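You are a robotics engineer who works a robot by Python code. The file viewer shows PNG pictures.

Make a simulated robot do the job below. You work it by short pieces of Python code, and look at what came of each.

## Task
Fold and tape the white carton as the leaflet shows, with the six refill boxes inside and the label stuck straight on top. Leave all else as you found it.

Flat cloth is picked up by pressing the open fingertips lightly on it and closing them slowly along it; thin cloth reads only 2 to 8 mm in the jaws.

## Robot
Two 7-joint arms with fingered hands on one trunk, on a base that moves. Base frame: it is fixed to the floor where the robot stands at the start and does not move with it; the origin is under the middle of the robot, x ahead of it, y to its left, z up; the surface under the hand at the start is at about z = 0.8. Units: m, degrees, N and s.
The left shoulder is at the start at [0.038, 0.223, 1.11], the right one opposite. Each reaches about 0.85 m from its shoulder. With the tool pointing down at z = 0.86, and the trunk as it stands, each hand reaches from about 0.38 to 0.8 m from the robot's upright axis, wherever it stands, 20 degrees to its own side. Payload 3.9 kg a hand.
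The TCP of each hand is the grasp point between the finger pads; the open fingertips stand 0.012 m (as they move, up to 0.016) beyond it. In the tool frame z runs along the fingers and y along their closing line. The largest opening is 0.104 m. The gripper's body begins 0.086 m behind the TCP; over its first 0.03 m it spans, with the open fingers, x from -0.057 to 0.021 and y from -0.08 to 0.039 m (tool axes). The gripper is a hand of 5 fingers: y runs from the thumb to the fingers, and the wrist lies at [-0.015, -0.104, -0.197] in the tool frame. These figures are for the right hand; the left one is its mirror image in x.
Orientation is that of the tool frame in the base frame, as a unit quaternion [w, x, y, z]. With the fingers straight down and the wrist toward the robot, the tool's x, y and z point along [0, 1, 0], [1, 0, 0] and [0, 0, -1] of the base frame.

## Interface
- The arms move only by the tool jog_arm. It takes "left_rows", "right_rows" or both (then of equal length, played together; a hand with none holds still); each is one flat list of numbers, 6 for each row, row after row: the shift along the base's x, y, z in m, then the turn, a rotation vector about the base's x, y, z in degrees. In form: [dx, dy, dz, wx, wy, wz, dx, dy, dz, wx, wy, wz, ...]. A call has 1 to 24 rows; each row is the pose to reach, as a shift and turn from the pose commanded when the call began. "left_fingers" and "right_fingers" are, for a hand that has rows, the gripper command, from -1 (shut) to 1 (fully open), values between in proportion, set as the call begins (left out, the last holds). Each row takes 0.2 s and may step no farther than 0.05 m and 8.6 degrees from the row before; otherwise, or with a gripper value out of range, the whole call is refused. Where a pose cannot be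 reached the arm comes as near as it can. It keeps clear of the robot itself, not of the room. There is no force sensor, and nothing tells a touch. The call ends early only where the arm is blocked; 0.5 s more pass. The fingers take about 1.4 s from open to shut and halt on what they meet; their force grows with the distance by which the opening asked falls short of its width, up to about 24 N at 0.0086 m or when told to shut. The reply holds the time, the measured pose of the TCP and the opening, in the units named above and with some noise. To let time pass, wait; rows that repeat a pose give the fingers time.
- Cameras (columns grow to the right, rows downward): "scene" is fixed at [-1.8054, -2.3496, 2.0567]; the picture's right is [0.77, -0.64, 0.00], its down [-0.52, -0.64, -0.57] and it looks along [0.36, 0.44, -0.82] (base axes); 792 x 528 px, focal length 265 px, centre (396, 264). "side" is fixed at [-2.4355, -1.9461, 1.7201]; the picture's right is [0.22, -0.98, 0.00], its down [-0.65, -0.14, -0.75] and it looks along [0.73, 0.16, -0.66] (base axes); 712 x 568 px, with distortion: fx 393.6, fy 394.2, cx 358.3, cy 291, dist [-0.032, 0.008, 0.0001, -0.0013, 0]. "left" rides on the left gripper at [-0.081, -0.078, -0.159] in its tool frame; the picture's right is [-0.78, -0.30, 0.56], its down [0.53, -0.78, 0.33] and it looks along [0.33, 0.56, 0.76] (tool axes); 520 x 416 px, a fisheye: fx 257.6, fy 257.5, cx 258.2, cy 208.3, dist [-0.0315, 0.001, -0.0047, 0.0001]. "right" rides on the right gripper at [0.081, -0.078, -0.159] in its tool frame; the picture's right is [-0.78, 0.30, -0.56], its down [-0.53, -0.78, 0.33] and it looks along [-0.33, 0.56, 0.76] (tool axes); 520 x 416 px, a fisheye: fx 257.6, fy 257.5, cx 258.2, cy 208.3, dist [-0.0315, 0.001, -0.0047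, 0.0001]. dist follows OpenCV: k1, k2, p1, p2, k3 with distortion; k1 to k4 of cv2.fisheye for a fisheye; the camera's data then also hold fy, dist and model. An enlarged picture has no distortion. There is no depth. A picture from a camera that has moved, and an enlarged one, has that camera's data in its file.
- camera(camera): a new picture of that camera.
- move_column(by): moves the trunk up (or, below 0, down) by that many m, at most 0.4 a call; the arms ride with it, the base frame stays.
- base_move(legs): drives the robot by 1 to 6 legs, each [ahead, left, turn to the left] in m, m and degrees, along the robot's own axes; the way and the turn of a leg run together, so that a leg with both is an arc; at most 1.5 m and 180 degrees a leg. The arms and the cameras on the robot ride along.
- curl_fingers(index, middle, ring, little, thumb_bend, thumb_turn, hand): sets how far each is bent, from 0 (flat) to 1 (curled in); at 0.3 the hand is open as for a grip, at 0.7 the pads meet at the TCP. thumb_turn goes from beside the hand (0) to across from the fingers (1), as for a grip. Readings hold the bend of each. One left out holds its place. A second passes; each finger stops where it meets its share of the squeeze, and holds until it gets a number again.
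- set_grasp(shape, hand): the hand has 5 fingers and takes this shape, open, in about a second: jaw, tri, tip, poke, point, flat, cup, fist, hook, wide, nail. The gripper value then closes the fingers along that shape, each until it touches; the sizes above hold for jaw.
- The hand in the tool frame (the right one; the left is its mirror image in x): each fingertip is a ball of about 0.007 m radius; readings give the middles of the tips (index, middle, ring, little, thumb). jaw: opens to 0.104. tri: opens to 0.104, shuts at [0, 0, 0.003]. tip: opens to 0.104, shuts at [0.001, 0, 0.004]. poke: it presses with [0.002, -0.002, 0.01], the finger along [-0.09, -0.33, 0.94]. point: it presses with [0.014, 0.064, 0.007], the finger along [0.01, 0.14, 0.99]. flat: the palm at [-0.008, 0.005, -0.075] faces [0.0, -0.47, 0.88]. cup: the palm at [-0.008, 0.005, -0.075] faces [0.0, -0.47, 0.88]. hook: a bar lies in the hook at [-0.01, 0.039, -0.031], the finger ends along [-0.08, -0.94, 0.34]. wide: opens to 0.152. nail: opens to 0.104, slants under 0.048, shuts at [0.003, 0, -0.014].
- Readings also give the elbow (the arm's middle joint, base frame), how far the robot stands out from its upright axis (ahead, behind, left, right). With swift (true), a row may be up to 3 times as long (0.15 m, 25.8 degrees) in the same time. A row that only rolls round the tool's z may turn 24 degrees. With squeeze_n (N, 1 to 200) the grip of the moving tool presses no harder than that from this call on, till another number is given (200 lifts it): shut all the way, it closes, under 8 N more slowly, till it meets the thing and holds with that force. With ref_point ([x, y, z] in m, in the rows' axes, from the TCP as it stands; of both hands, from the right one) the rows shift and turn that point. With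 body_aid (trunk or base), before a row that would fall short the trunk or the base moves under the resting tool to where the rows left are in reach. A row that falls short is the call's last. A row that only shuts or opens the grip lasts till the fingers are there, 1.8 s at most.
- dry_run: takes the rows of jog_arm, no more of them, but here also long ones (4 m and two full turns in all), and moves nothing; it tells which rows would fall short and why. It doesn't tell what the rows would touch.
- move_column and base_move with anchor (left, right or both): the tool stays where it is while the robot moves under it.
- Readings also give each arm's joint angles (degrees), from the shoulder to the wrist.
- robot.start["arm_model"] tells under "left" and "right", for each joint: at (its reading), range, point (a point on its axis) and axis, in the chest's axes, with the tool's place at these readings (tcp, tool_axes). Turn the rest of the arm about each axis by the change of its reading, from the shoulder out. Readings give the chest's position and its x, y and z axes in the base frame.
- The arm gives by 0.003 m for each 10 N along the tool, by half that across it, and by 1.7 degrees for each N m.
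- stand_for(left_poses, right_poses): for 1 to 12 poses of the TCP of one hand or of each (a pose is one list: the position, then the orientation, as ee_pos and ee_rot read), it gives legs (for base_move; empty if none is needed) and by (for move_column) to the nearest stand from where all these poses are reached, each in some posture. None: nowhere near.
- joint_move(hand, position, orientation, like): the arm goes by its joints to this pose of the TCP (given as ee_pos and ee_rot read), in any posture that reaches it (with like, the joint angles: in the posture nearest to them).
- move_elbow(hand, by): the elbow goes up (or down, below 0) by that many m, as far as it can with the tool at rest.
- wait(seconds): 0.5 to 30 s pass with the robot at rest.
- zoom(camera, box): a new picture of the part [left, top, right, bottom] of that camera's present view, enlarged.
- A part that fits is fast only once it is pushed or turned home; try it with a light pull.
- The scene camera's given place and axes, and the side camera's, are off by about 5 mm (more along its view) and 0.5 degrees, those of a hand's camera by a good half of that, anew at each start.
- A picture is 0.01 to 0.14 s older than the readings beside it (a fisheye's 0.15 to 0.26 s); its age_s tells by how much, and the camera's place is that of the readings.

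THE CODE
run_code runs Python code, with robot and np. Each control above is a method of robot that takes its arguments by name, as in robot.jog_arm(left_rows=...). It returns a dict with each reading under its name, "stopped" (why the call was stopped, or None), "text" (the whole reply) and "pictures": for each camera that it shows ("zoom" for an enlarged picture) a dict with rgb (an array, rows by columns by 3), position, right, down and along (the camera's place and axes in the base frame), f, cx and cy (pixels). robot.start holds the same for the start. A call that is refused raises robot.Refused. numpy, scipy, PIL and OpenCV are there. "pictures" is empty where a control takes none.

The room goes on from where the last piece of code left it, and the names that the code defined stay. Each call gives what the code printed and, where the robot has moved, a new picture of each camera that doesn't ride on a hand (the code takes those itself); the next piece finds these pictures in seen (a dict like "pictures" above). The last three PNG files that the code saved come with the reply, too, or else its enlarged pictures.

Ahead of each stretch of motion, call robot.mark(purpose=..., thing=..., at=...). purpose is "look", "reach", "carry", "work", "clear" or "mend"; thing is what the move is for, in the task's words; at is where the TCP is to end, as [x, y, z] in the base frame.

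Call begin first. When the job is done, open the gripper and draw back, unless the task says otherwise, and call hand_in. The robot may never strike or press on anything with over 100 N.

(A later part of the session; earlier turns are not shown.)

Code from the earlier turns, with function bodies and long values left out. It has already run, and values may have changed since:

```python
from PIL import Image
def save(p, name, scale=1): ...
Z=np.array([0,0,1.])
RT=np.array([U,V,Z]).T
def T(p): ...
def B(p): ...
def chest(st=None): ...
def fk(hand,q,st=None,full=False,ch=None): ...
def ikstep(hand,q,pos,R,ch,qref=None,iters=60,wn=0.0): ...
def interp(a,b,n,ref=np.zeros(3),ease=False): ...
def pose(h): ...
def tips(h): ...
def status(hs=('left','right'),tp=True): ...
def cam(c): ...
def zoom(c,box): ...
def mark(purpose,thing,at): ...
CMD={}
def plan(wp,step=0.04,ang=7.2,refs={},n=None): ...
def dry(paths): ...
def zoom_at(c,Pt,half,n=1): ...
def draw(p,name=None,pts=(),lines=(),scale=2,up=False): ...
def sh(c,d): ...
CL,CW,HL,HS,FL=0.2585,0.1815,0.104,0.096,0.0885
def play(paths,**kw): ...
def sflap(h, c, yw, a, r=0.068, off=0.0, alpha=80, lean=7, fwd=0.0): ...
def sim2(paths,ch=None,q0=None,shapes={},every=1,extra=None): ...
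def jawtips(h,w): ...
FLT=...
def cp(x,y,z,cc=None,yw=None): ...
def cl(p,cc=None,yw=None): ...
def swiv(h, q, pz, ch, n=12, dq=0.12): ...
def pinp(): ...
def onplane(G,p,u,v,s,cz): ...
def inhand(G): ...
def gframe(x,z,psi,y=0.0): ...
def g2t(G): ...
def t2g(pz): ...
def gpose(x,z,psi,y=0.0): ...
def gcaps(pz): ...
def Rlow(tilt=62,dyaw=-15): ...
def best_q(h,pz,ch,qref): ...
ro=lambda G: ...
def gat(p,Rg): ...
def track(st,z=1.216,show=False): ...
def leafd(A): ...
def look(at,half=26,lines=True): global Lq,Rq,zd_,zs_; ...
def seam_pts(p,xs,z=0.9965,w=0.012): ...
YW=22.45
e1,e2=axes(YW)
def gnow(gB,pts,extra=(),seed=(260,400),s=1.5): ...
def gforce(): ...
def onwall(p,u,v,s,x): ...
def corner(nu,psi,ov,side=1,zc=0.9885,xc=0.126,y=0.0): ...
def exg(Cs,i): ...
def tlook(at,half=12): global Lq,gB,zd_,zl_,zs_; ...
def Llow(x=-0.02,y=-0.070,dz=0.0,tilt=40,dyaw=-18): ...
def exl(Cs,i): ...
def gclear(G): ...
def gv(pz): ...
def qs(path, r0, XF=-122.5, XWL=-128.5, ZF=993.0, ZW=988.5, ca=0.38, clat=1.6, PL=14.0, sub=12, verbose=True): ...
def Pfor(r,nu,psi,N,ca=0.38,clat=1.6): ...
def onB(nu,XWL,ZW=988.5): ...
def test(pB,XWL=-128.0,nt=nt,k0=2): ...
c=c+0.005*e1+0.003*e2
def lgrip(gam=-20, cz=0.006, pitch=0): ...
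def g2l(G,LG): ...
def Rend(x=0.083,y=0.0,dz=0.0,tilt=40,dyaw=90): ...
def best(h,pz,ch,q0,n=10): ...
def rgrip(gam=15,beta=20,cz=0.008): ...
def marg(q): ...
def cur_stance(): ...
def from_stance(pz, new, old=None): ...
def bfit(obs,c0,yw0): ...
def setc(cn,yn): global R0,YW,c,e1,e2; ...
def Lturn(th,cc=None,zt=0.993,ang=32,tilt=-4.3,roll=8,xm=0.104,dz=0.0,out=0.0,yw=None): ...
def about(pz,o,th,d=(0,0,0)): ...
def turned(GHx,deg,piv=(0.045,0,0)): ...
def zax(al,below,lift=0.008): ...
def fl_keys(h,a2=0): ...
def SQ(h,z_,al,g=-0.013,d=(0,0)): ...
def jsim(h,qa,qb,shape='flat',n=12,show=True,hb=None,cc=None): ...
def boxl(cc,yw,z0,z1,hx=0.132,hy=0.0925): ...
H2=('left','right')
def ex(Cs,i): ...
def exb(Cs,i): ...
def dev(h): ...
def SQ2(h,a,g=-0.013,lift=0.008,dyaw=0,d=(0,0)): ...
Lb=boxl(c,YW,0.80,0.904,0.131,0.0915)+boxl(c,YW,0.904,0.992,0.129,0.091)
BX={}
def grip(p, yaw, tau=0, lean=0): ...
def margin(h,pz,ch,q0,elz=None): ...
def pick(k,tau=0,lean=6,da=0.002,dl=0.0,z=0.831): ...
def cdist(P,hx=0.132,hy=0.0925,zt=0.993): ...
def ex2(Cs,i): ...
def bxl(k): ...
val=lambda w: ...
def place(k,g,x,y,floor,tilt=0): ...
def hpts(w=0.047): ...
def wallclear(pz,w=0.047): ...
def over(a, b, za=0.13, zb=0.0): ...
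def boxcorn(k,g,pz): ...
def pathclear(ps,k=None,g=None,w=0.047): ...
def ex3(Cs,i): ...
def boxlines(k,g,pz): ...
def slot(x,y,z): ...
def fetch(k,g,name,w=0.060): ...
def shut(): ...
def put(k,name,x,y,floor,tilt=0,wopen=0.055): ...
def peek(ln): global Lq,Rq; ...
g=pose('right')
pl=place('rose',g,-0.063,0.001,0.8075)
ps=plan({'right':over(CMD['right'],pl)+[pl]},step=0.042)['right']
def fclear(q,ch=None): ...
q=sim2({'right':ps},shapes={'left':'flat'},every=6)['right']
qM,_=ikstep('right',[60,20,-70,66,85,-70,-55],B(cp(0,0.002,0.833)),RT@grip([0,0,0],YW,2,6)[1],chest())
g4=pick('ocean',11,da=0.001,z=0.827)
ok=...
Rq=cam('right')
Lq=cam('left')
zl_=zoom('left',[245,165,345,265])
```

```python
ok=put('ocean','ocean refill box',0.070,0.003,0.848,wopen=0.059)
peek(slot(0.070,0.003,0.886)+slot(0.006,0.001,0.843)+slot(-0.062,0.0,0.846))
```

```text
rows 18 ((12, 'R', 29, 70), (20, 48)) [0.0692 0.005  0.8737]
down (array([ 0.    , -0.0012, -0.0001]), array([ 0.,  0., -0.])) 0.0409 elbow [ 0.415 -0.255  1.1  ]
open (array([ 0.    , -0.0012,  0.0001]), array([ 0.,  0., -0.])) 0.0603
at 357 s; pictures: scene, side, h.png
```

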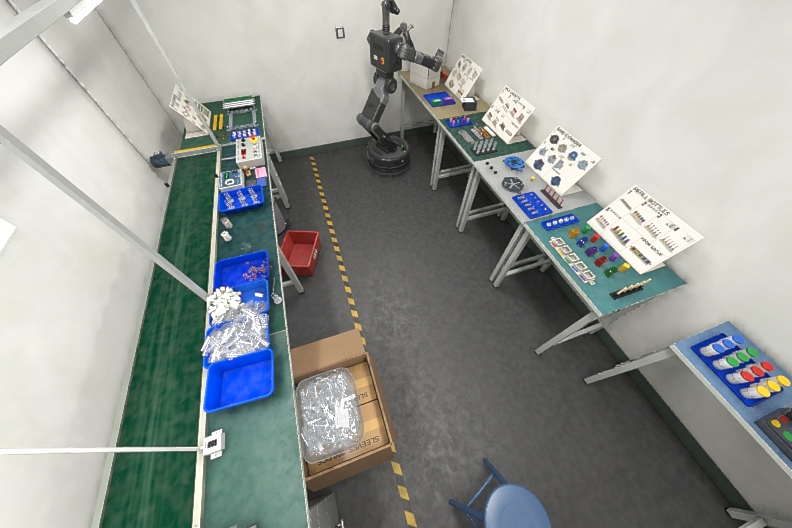

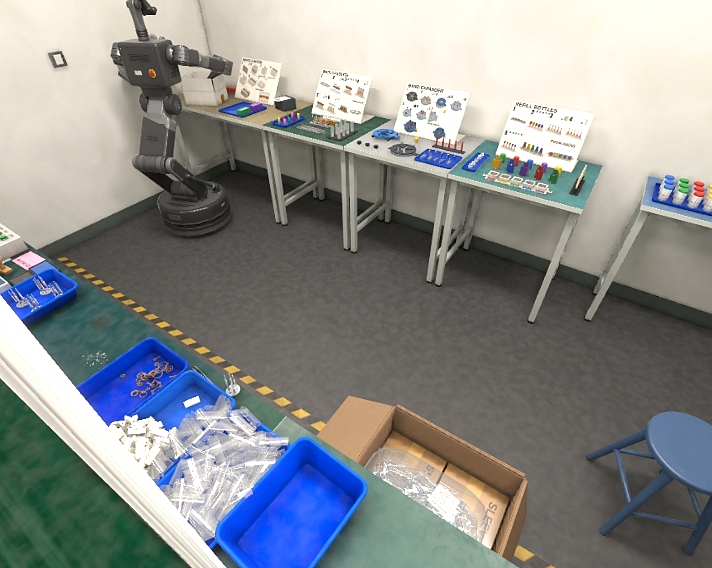

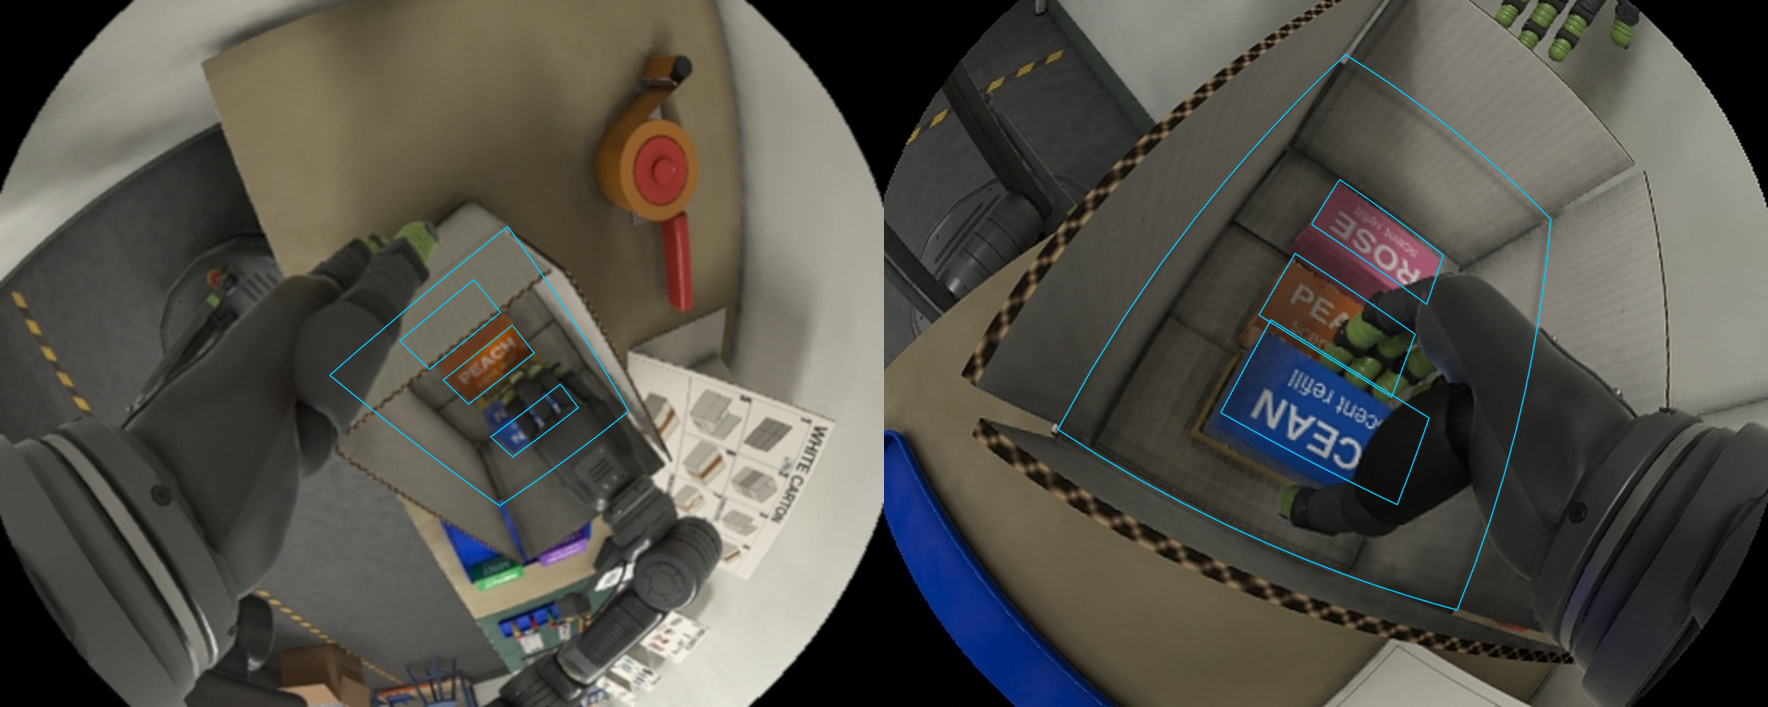

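```python
BX['mint']=(BX['mint'][0]+np.array([0,-0.001,0]),-2.0)
g5=pick('mint',2,da=0.001,z=0.828)
ok=fetch('mint',g5,'mint refill box')
if ok: ok=shut()
Rq=cam('right'); draw(Rq,'z.png',lines=[bxl(k) for k in ('mint','lav')],scale=1.7)
if ok: ok=put('mint','mint refill box',0.002,0.003,0.8445,wopen=0.053)
peek(slot(0.070,0.003,0.886)+slot(0.002,0.003,0.883)+slot(-0.062,0.0,0.846))
```

```text
rows 19 ((9, 'R', 13, 0), (999,))
at box (array([-0.0002,  0.0009,  0.0012]), array([ 0. , -0.2, -0. ]))
shut (array([-0.0001,  0.001 ,  0.0011]), array([ 0. , -0.2, -0. ])) 0.0405 [0.55, 0.55, 0.56, 0.59, 0.54, 1.0]
rows 21 ((14, 'F', 50, 81), (24, 54)) [0.001  0.0038 0.8701]
down (array([-0.0014,  0.    ,  0.0022]), array([ 0.2, -0.2, -0.3])) 0.0396 elbow [ 0.41  -0.23   1.084]
open (array([-0.0018,  0.0002,  0.0019]), array([ 0. , -0. ,  0.3])) 0.0526
at 370 s; pictures: scene, side, z.png, h.png
```

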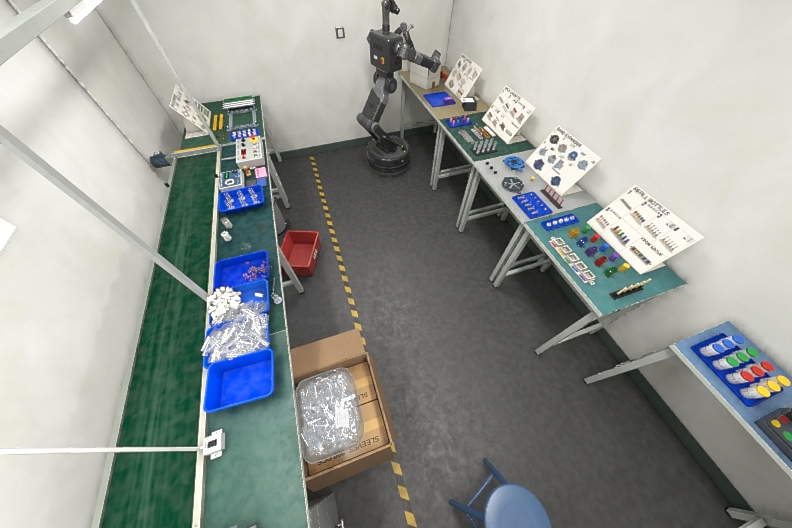

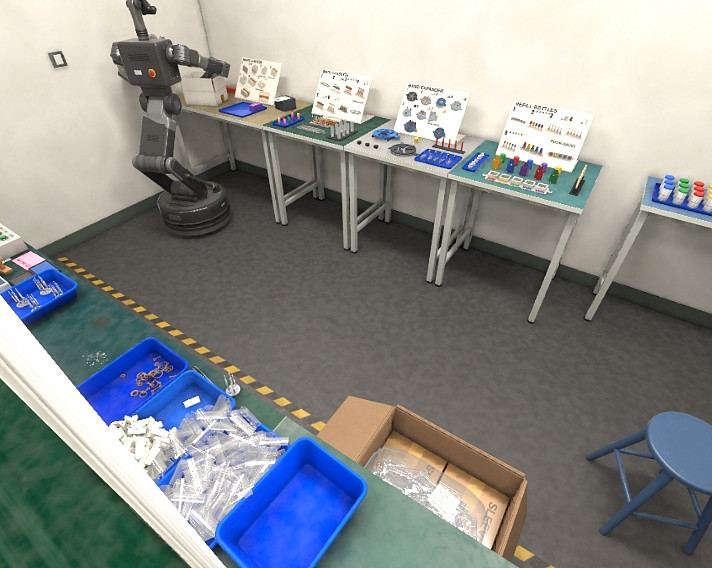

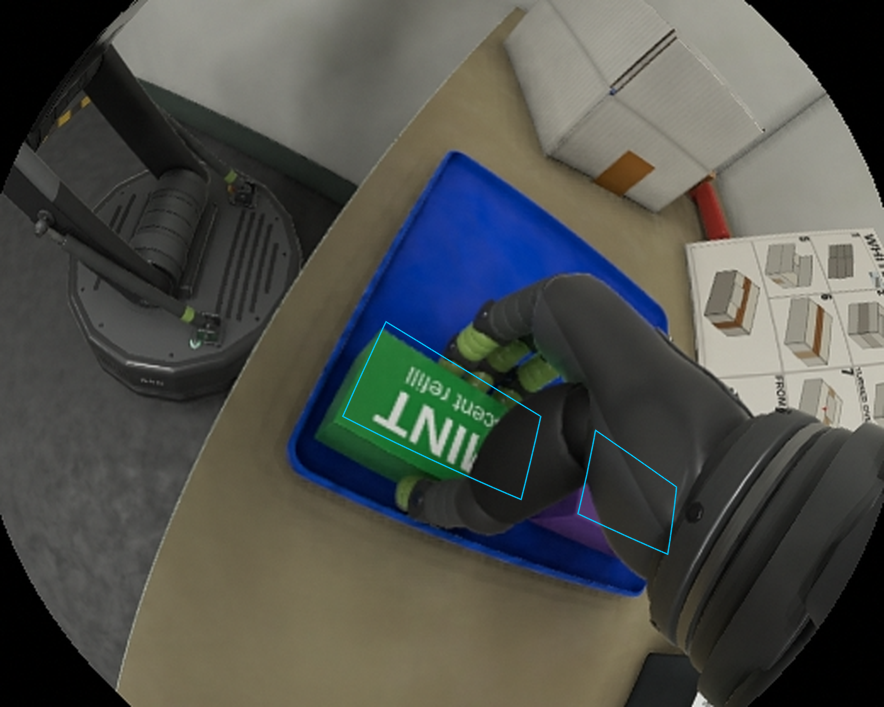

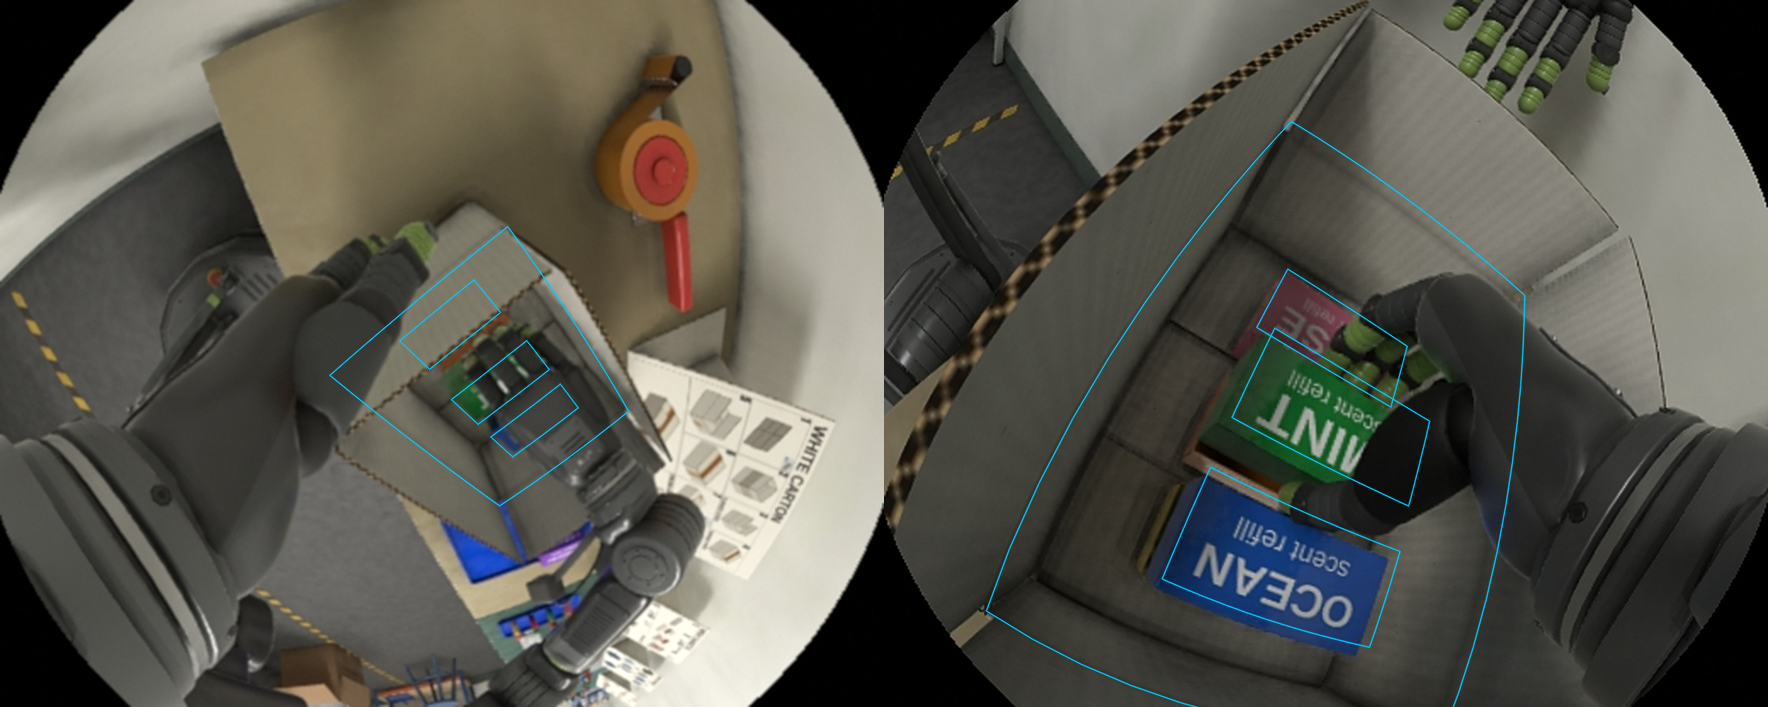

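```python
g6=pick('lav',-3,da=0.001,z=0.828)
ok=fetch('lav',g6,'lavender refill box')
if ok: ok=shut()
Rq=cam('right'); draw(Rq,'z.png',lines=[bxl(k) for k in ('lav',)],scale=1.7)
zl_=zoom('left',[245,175,355,285]); draw(zl_,'z2.png',lines=slot(0.070,0.003,0.886)+slot(0.002,0.003,0.883),scale=1.5)
if ok: ok=put('lav','lavender refill box',-0.064,0.002,0.8475,wopen=0.053)
peek(slot(0.070,0.003,0.886)+slot(0.002,0.003,0.883)+slot(-0.064,0.002,0.886))
```

```text
rows 20 ((15, 'F', 50, 0), (999,))
at box (array([-0.0014,  0.0001,  0.0012]), array([-0. ,  0. , -0.1]))
shut (array([-0.0014,  0.0002,  0.0011]), array([-0. ,  0. , -0.1])) 0.0406 [0.54, 0.55, 0.56, 0.58, 0.54, 1.0]
rows 22 ((5, 'L', 5, 74), (30, 49)) [-0.0641  0.0016  0.8731]
down (array([-0.0013, -0.0003,  0.0015]), array([ 0. , -0.1, -0.1])) 0.0406 elbow [ 0.406 -0.195  1.084]
open (array([-0.0011, -0.0002,  0.002 ]), array([-0. ,  0. , -0.1])) 0.0533
at 383 s; pictures: scene, side, z.png, z2.png, h.png
```

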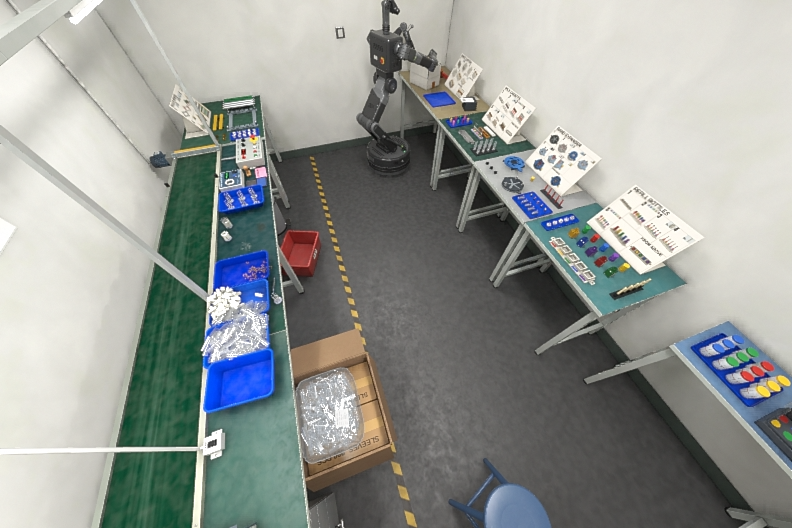

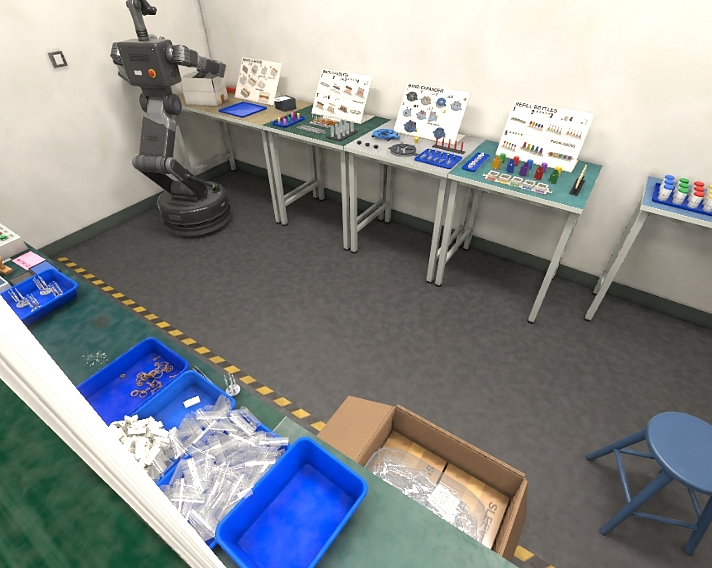

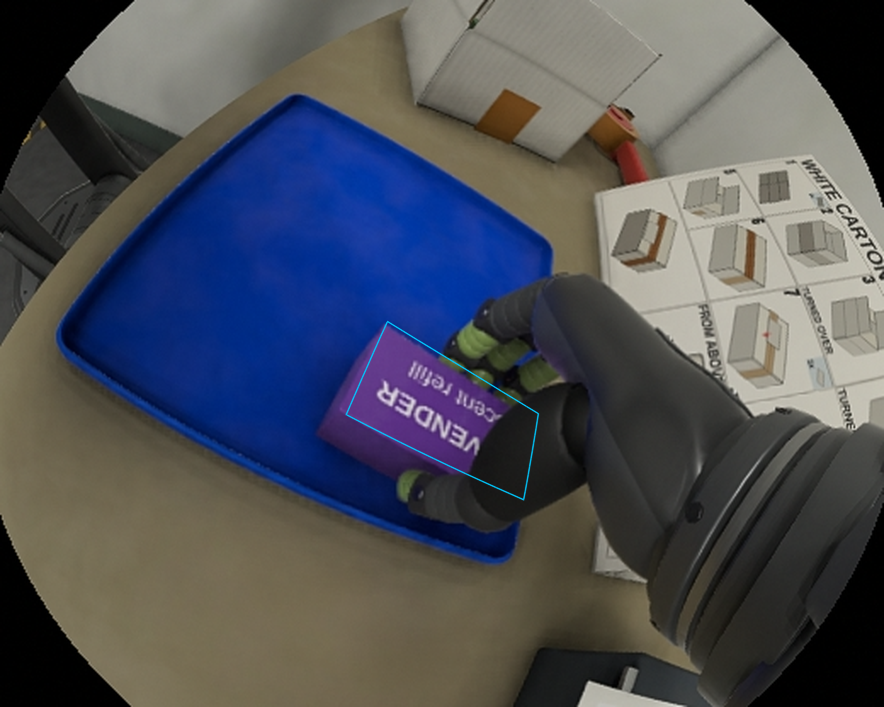

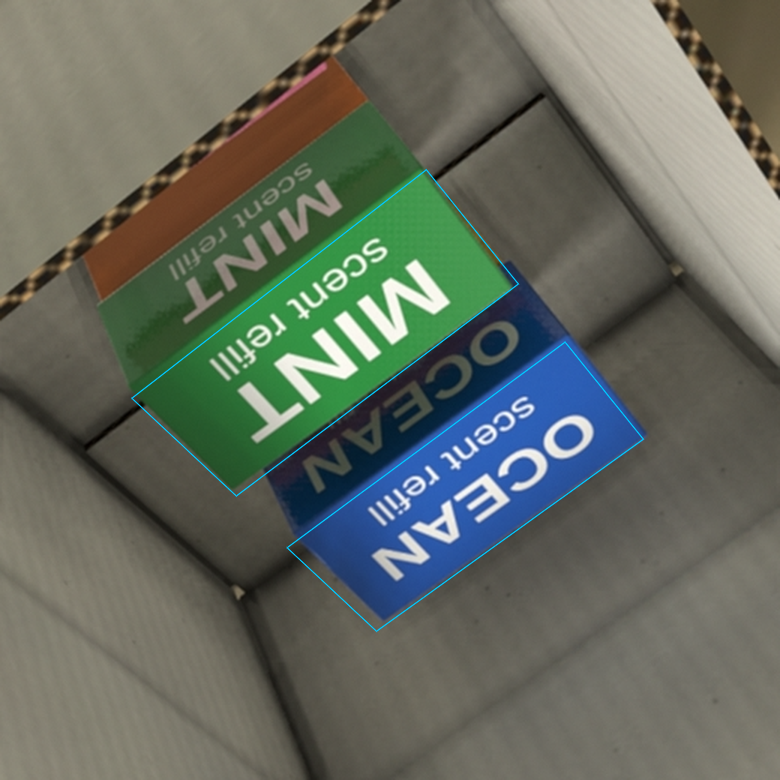

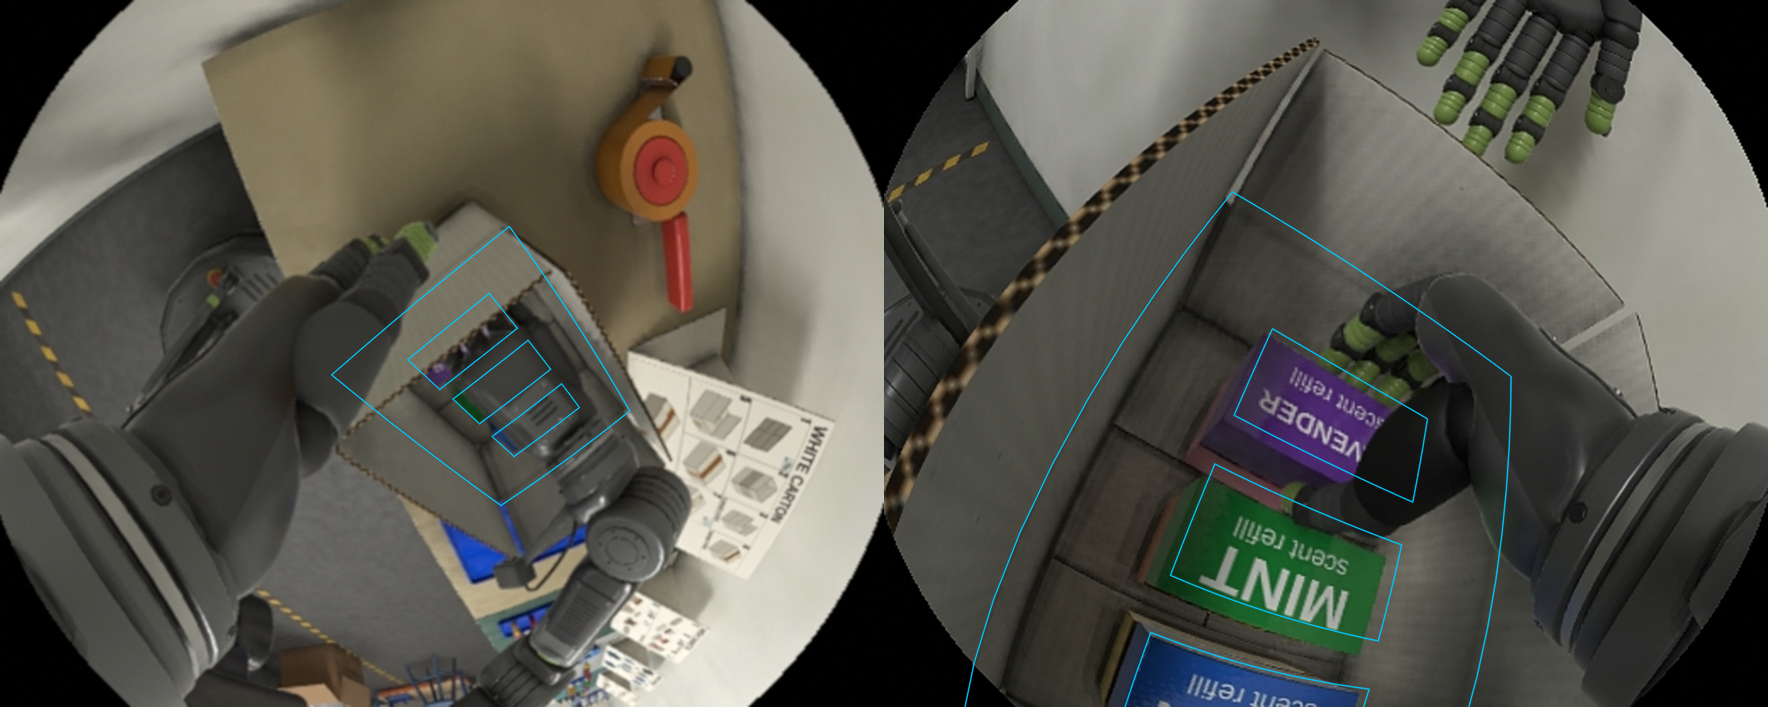

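```python
print(c,YW)
THO=np.array([0,-0.06,0.002]); Rh_=grip([0,0,0],YW,0,0)[1]
def Rs(a,r=0.069,off=0.0,y=0.022):
    hinge=c+e1*(CL/2+0.0015)+Z*HS/2; ar=np.radians(a); dv=Z*np.cos(ar)-e1*np.sin(ar); nf=e1*np.cos(ar)+Z*np.sin(ar)
    return hinge+dv*r+nf*(0.0015+0.0075+off)+y*e2-Rh_@THO,Rh_
def Ls(a,off=0.0):
    s=np.clip(a/96,0,1); return sflap('left',c,YW,a,0.068-0.030*s**1.5,off,82,8+28*s,-0.003)
a=CMD['right']
Rw=[sh(a,[0,0,0.04]),(cp(-0.03,0.008,0.985),interp(a,(a[0],Rh_),3)[0][1]),(cp(0.045,0.016,1.022),interp(a,(a[0],Rh_),3)[1][1]),(cp(0.105,0.022,1.015),Rh_),(cp(0.115,0.022,0.99),Rh_)]
pR=plan({'right':Rw},step=0.036)['right']; n=len(pR); print(n)
pL=interp(CMD['left'],Ls(0,0.03),4)+[Ls(0,0.015),Ls(0,0.004)]+[Ls(x) for x in (6,16,28,41,54,66,77,86,92,95)]
pR2=[(cp(0.108,0.022,0.983),Rh_),(cp(0.100,0.022,0.977),Rh_),Rs(0,off=0.012),Rs(0,off=0.005)]+[Rs(x) for x in (5,14,25,37,49,61,72,82,90,94,96)]
nA=n; 
pathA={'right':pR,'left':pL[:nA]}
pLb=pL[nA:]; pLb=pLb+[pLb[-1]]*(len(pR2)-len(pLb))
pathB={'right':pR2,'left':pLb}
def ex4(Cs,i): return 'Lmaxv %.3f'%max(max(a_[1],b_[1])+r_ for a_,b_,r_ in Cs['left'].values())
q=sim2({h:pathA[h]+pathB[h] for h in H2},shapes={'left':'flat'},every=2,extra=ex4)
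print(pathclear(sum([interp(x_,y_,3) for x_,y_ in zip([a]+pR[:-1],pR)],[]),w=0.054))
print('final R tips',[cl(p).round(3).tolist() for p in pR2[-1][0]+jawtips('right',0.104)@Rh_.T])
print('final L tips',[cl(p).round(3).tolist() for p in pL[-1][0]+FLT['left']@pL[-1][1].T])
dry({h:pathA[h]+pathB[h] for h in H2})
```

```text
[0.4852 0.1152 0.854 ] 22.296421244227176
10
0 l [  48   34  -25  105   75 -100  137] e0.000 el[0.1  0.42 1.04] r [ 66  13 -73  64  98 -66 -50] e0.000 el[ 0.41 -0.19  1.09]  | 0.054 fing-palm Lmaxv 0.485
2 l [  49   32  -26  104   75 -100  138] e0.000 el[0.11 0.41 1.04] r [ 72  16 -71  69  99 -70 -45] e0.000 el[ 0.42 -0.2   1.12]  | 0.044 fing-fing Lmaxv 0.479
4 l [  50   30  -28  104   74 -100  140] e0.000 el[0.12 0.4  1.04] r [ 76  21 -69  74 101 -75 -44] e0.000 el[ 0.43 -0.23  1.14]  | 0.069 fing-fing Lmaxv 0.469
6 l [ 50  27 -28 103  73 -99 141] e0.000 el[0.13 0.39 1.04] r [ 77  29 -67  76 103 -79 -48] e0.000 el[ 0.43 -0.28  1.16]  | 0.115 fing-fing Lmaxv 0.460
8 l [ 46  26 -26 103  74 -94 140] e0.000 el[0.12 0.38 1.02] r [ 75  35 -66  76 104 -79 -55] e0.000 el[ 0.42 -0.31  1.15]  | 0.148 fing-fing Lmaxv 0.452
10 l [ 39  26 -23 103  76 -87 135] e0.000 el[0.1  0.37 1.  ] r [ 73  34 -67  76 103 -77 -56] e0.000 el[ 0.42 -0.31  1.14]  | 0.130 fing-fing Lmaxv 0.443
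12 l [ 33  26 -19 101  80 -82 128] e0.000 el[0.07 0.37 0.98] r [ 73  33 -67  76 102 -76 -55] e0.000 el[ 0.42 -0.3   1.13]  | 0.117 fing-fing Lmaxv 0.435
14 l [ 30  26 -17  99  83 -80 123] e0.000 el[0.06 0.36 0.97] r [ 73  31 -68  76 101 -75 -53] e0.000 el[ 0.42 -0.29  1.13]  | 0.110 fing-fing Lmaxv 0.431
16 l [ 29  26 -16  98  84 -80 122] e0.000 el[0.06 0.36 0.96] r [ 73  28 -69  75 100 -74 -51] e0.000 el[ 0.43 -0.27  1.13]  | 0.090 fing-fing Lmaxv 0.430
18 l [ 29  26 -16  98  84 -80 122] e0.000 el[0.06 0.36 0.96] r [ 72  25 -70  74  98 -72 -50] e0.000 el[ 0.42 -0.26  1.13]  | 0.063 fing-fing Lmaxv 0.430
20 l [ 29  26 -16  98  84 -80 122] e0.000 el[0.06 0.36 0.96] r [ 71  22 -71  72  97 -69 -51] e0.000 el[ 0.42 -0.24  1.12]  | 0.041 fing-fing Lmaxv 0.430
22 l [ 29  26 -16  98  84 -80 122] e0.000 el[0.06 0.36 0.96] r [ 69  21 -72  71  96 -67 -52] e0.000 el[ 0.42 -0.24  1.11]  | 0.032 fing-fing Lmaxv 0.430
24 l [ 29  26 -16  98  84 -80 122] e0.000 el[0.06 0.36 0.96] r [ 68  21 -72  70  96 -67 -52] e0.000 el[ 0.42 -0.24  1.1 ]  | 0.031 fing-fing Lmaxv 0.430
((1, 'L', 5, 0), (999,))
final R tips [[-0.058, 0.016, 0.903], [-0.058, 0.033, 0.902], [-0.059, 0.05, 0.906], [-0.056, 0.065, 0.925], [0.061, 0.022, 0.904]]
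final L tips [[-0.096, 0.017, 0.92], [-0.092, -0.003, 0.907], [-0.093, -0.027, 0.913], [-0.108, -0.052, 0.93]]
dry: every row is in reach
at 383 s; pictures: scene, side
```

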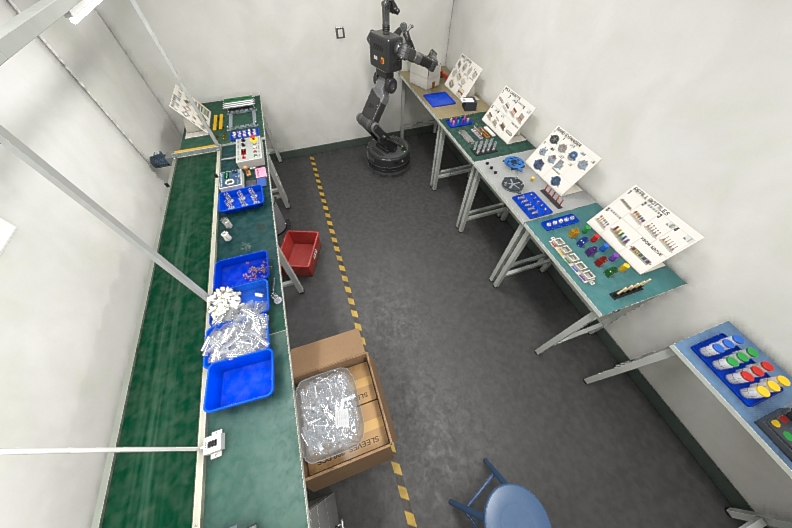

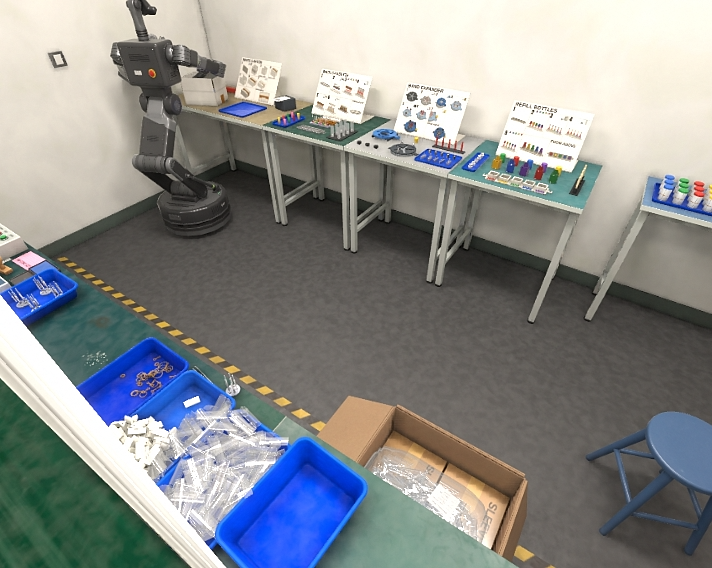

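```python
pL0=interp(CMD['left'],Ls(0,0.014),len(pR))
mark('reach','short top flaps',Rs(0)[0])
r=play({'right':pR,'left':pL0})
peek(slot(0.070,0.003,0.886)+slot(0.002,0.003,0.883)+slot(-0.064,0.002,0.886)+Lb)
for h in H2: print(h,dev(h),[cl(p).round(3).tolist() for p in tips(h)])
```

```text
left (array([-0.0001,  0.0015, -0.0003]), array([-0.3,  0.1, -0.2])) [[-0.157, 0.018, 0.983], [-0.154, -0.003, 0.969], [-0.156, -0.027, 0.975], [-0.163, -0.051, 0.995], [-0.164, 0.04, 1.031]]
right (array([ 0.0007, -0.0005, -0.0001]), array([-0. ,  0.1, -0.1])) [[0.083, 0.016, 0.986], [0.082, 0.034, 0.986], [0.082, 0.05, 0.99], [0.081, 0.064, 1.002], [0.151, 0.022, 0.987]]
at 386 s; pictures: scene, side, h.png
```

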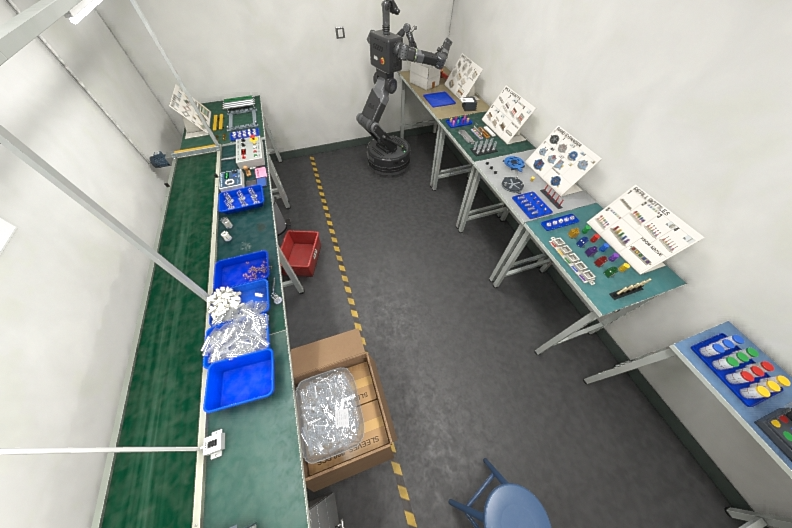

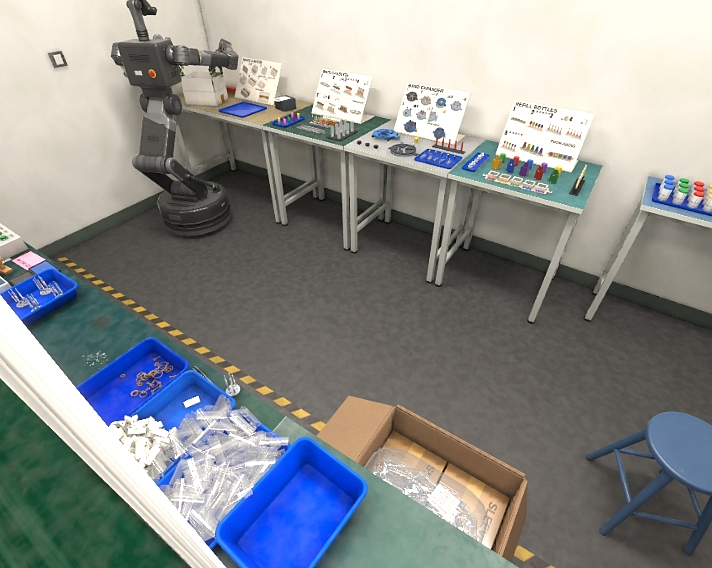

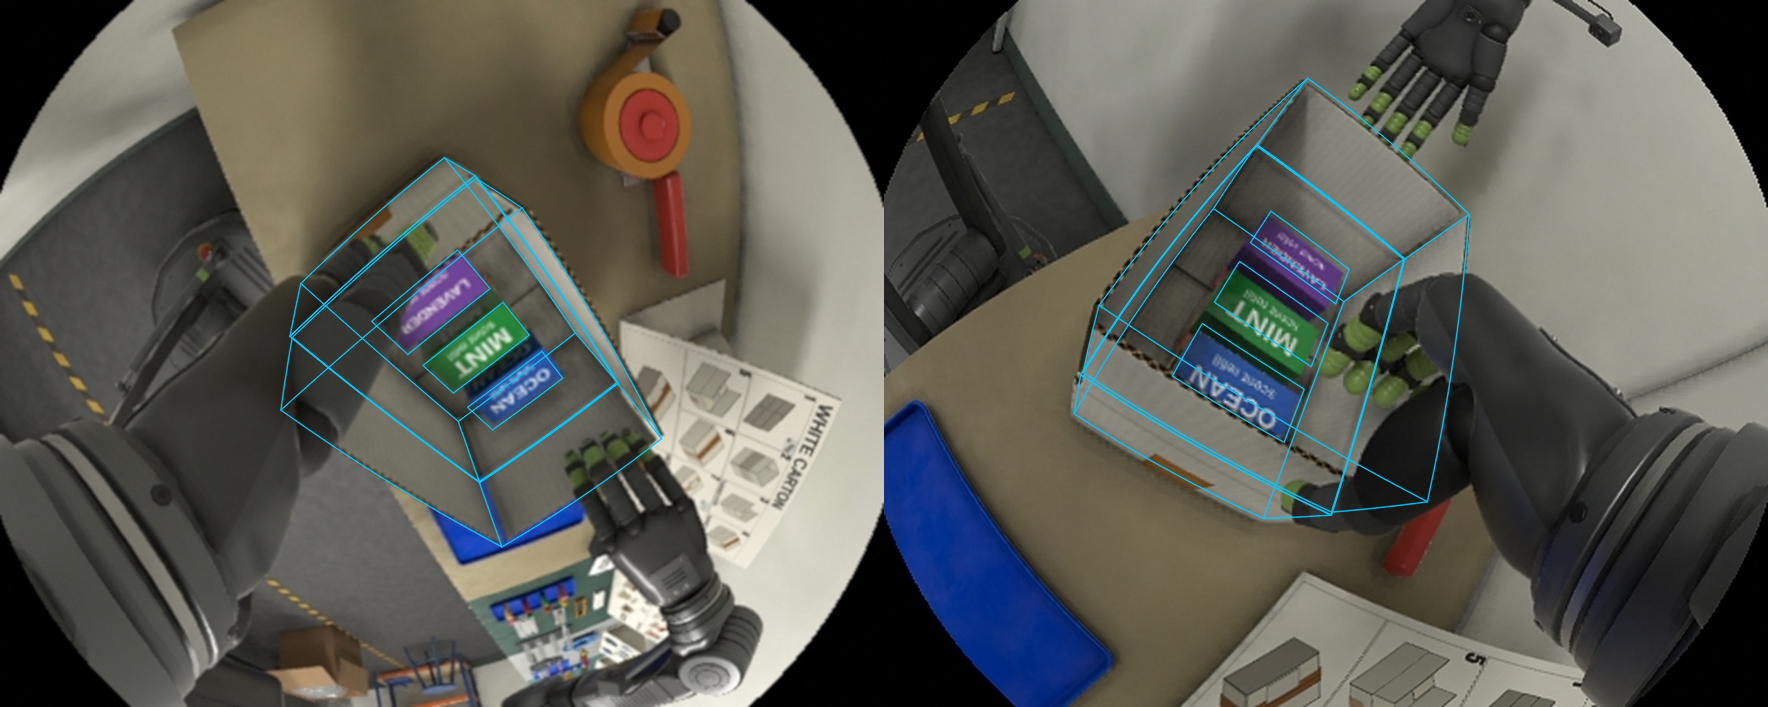

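```python
pL=[Ls(0,0.005)]+[Ls(x) for x in (3,11,22,35,48,61,73,83,90,94,95,95,95,95)]
mark('work','short top flaps',Rs(96)[0])
r=play({'right':pR2,'left':pL},right_fingers=1,squeeze_n=200)
for h in H2: print(h,dev(h),[cl(p).round(3).tolist() for p in tips(h)])
status(tp=False)
peek(Lb[:6])
zs_=zoom_at('scene',[0.48,0.107,0.92],22,3); save(zs_,'z2.png',1.2); zd_=zoom_at('side',[0.48,0.1,0.94],36,2); save(zd_,'z.png',1.3)
```

```text
left (array([-0.0022,  0.    ,  0.0035]), array([-0.8, -0.3, -0.1])) [[-0.099, 0.016, 0.921], [-0.093, -0.005, 0.907], [-0.095, -0.029, 0.914], [-0.111, -0.053, 0.929], [-0.129, 0.037, 0.959]]
right (array([ 0.0003, -0.0002,  0.003 ]), array([-0.1, -0. , -0.1])) [[-0.057, 0.016, 0.906], [-0.057, 0.033, 0.905], [-0.059, 0.049, 0.909], [-0.053, 0.064, 0.927], [0.058, 0.023, 0.908]]
left tcp [0.4458 0.1942 1.0177] q [ 28  26 -15  99  85 -80 122] elbow [0.053 0.359 0.962] bend [0.0, 0.0, 0.0, 0.0, 0.7, 0.0] w 0.0
right tcp [0.5063 0.1222 0.9087] q [ 69  21 -72  70  96 -67 -52] elbow [ 0.417 -0.238  1.104] bend [0.31, 0.3, 0.3, 0.33, 0.38, 0.98] w 0.0914
t 389.8 robot [ 0.022 -0.042] 19.8 chest [-0.003 -0.046  1.218] pitch 0.9 [-0.331, 0.06]
at 394 s; pictures: scene, side, h.png, z2.png, z.png
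```

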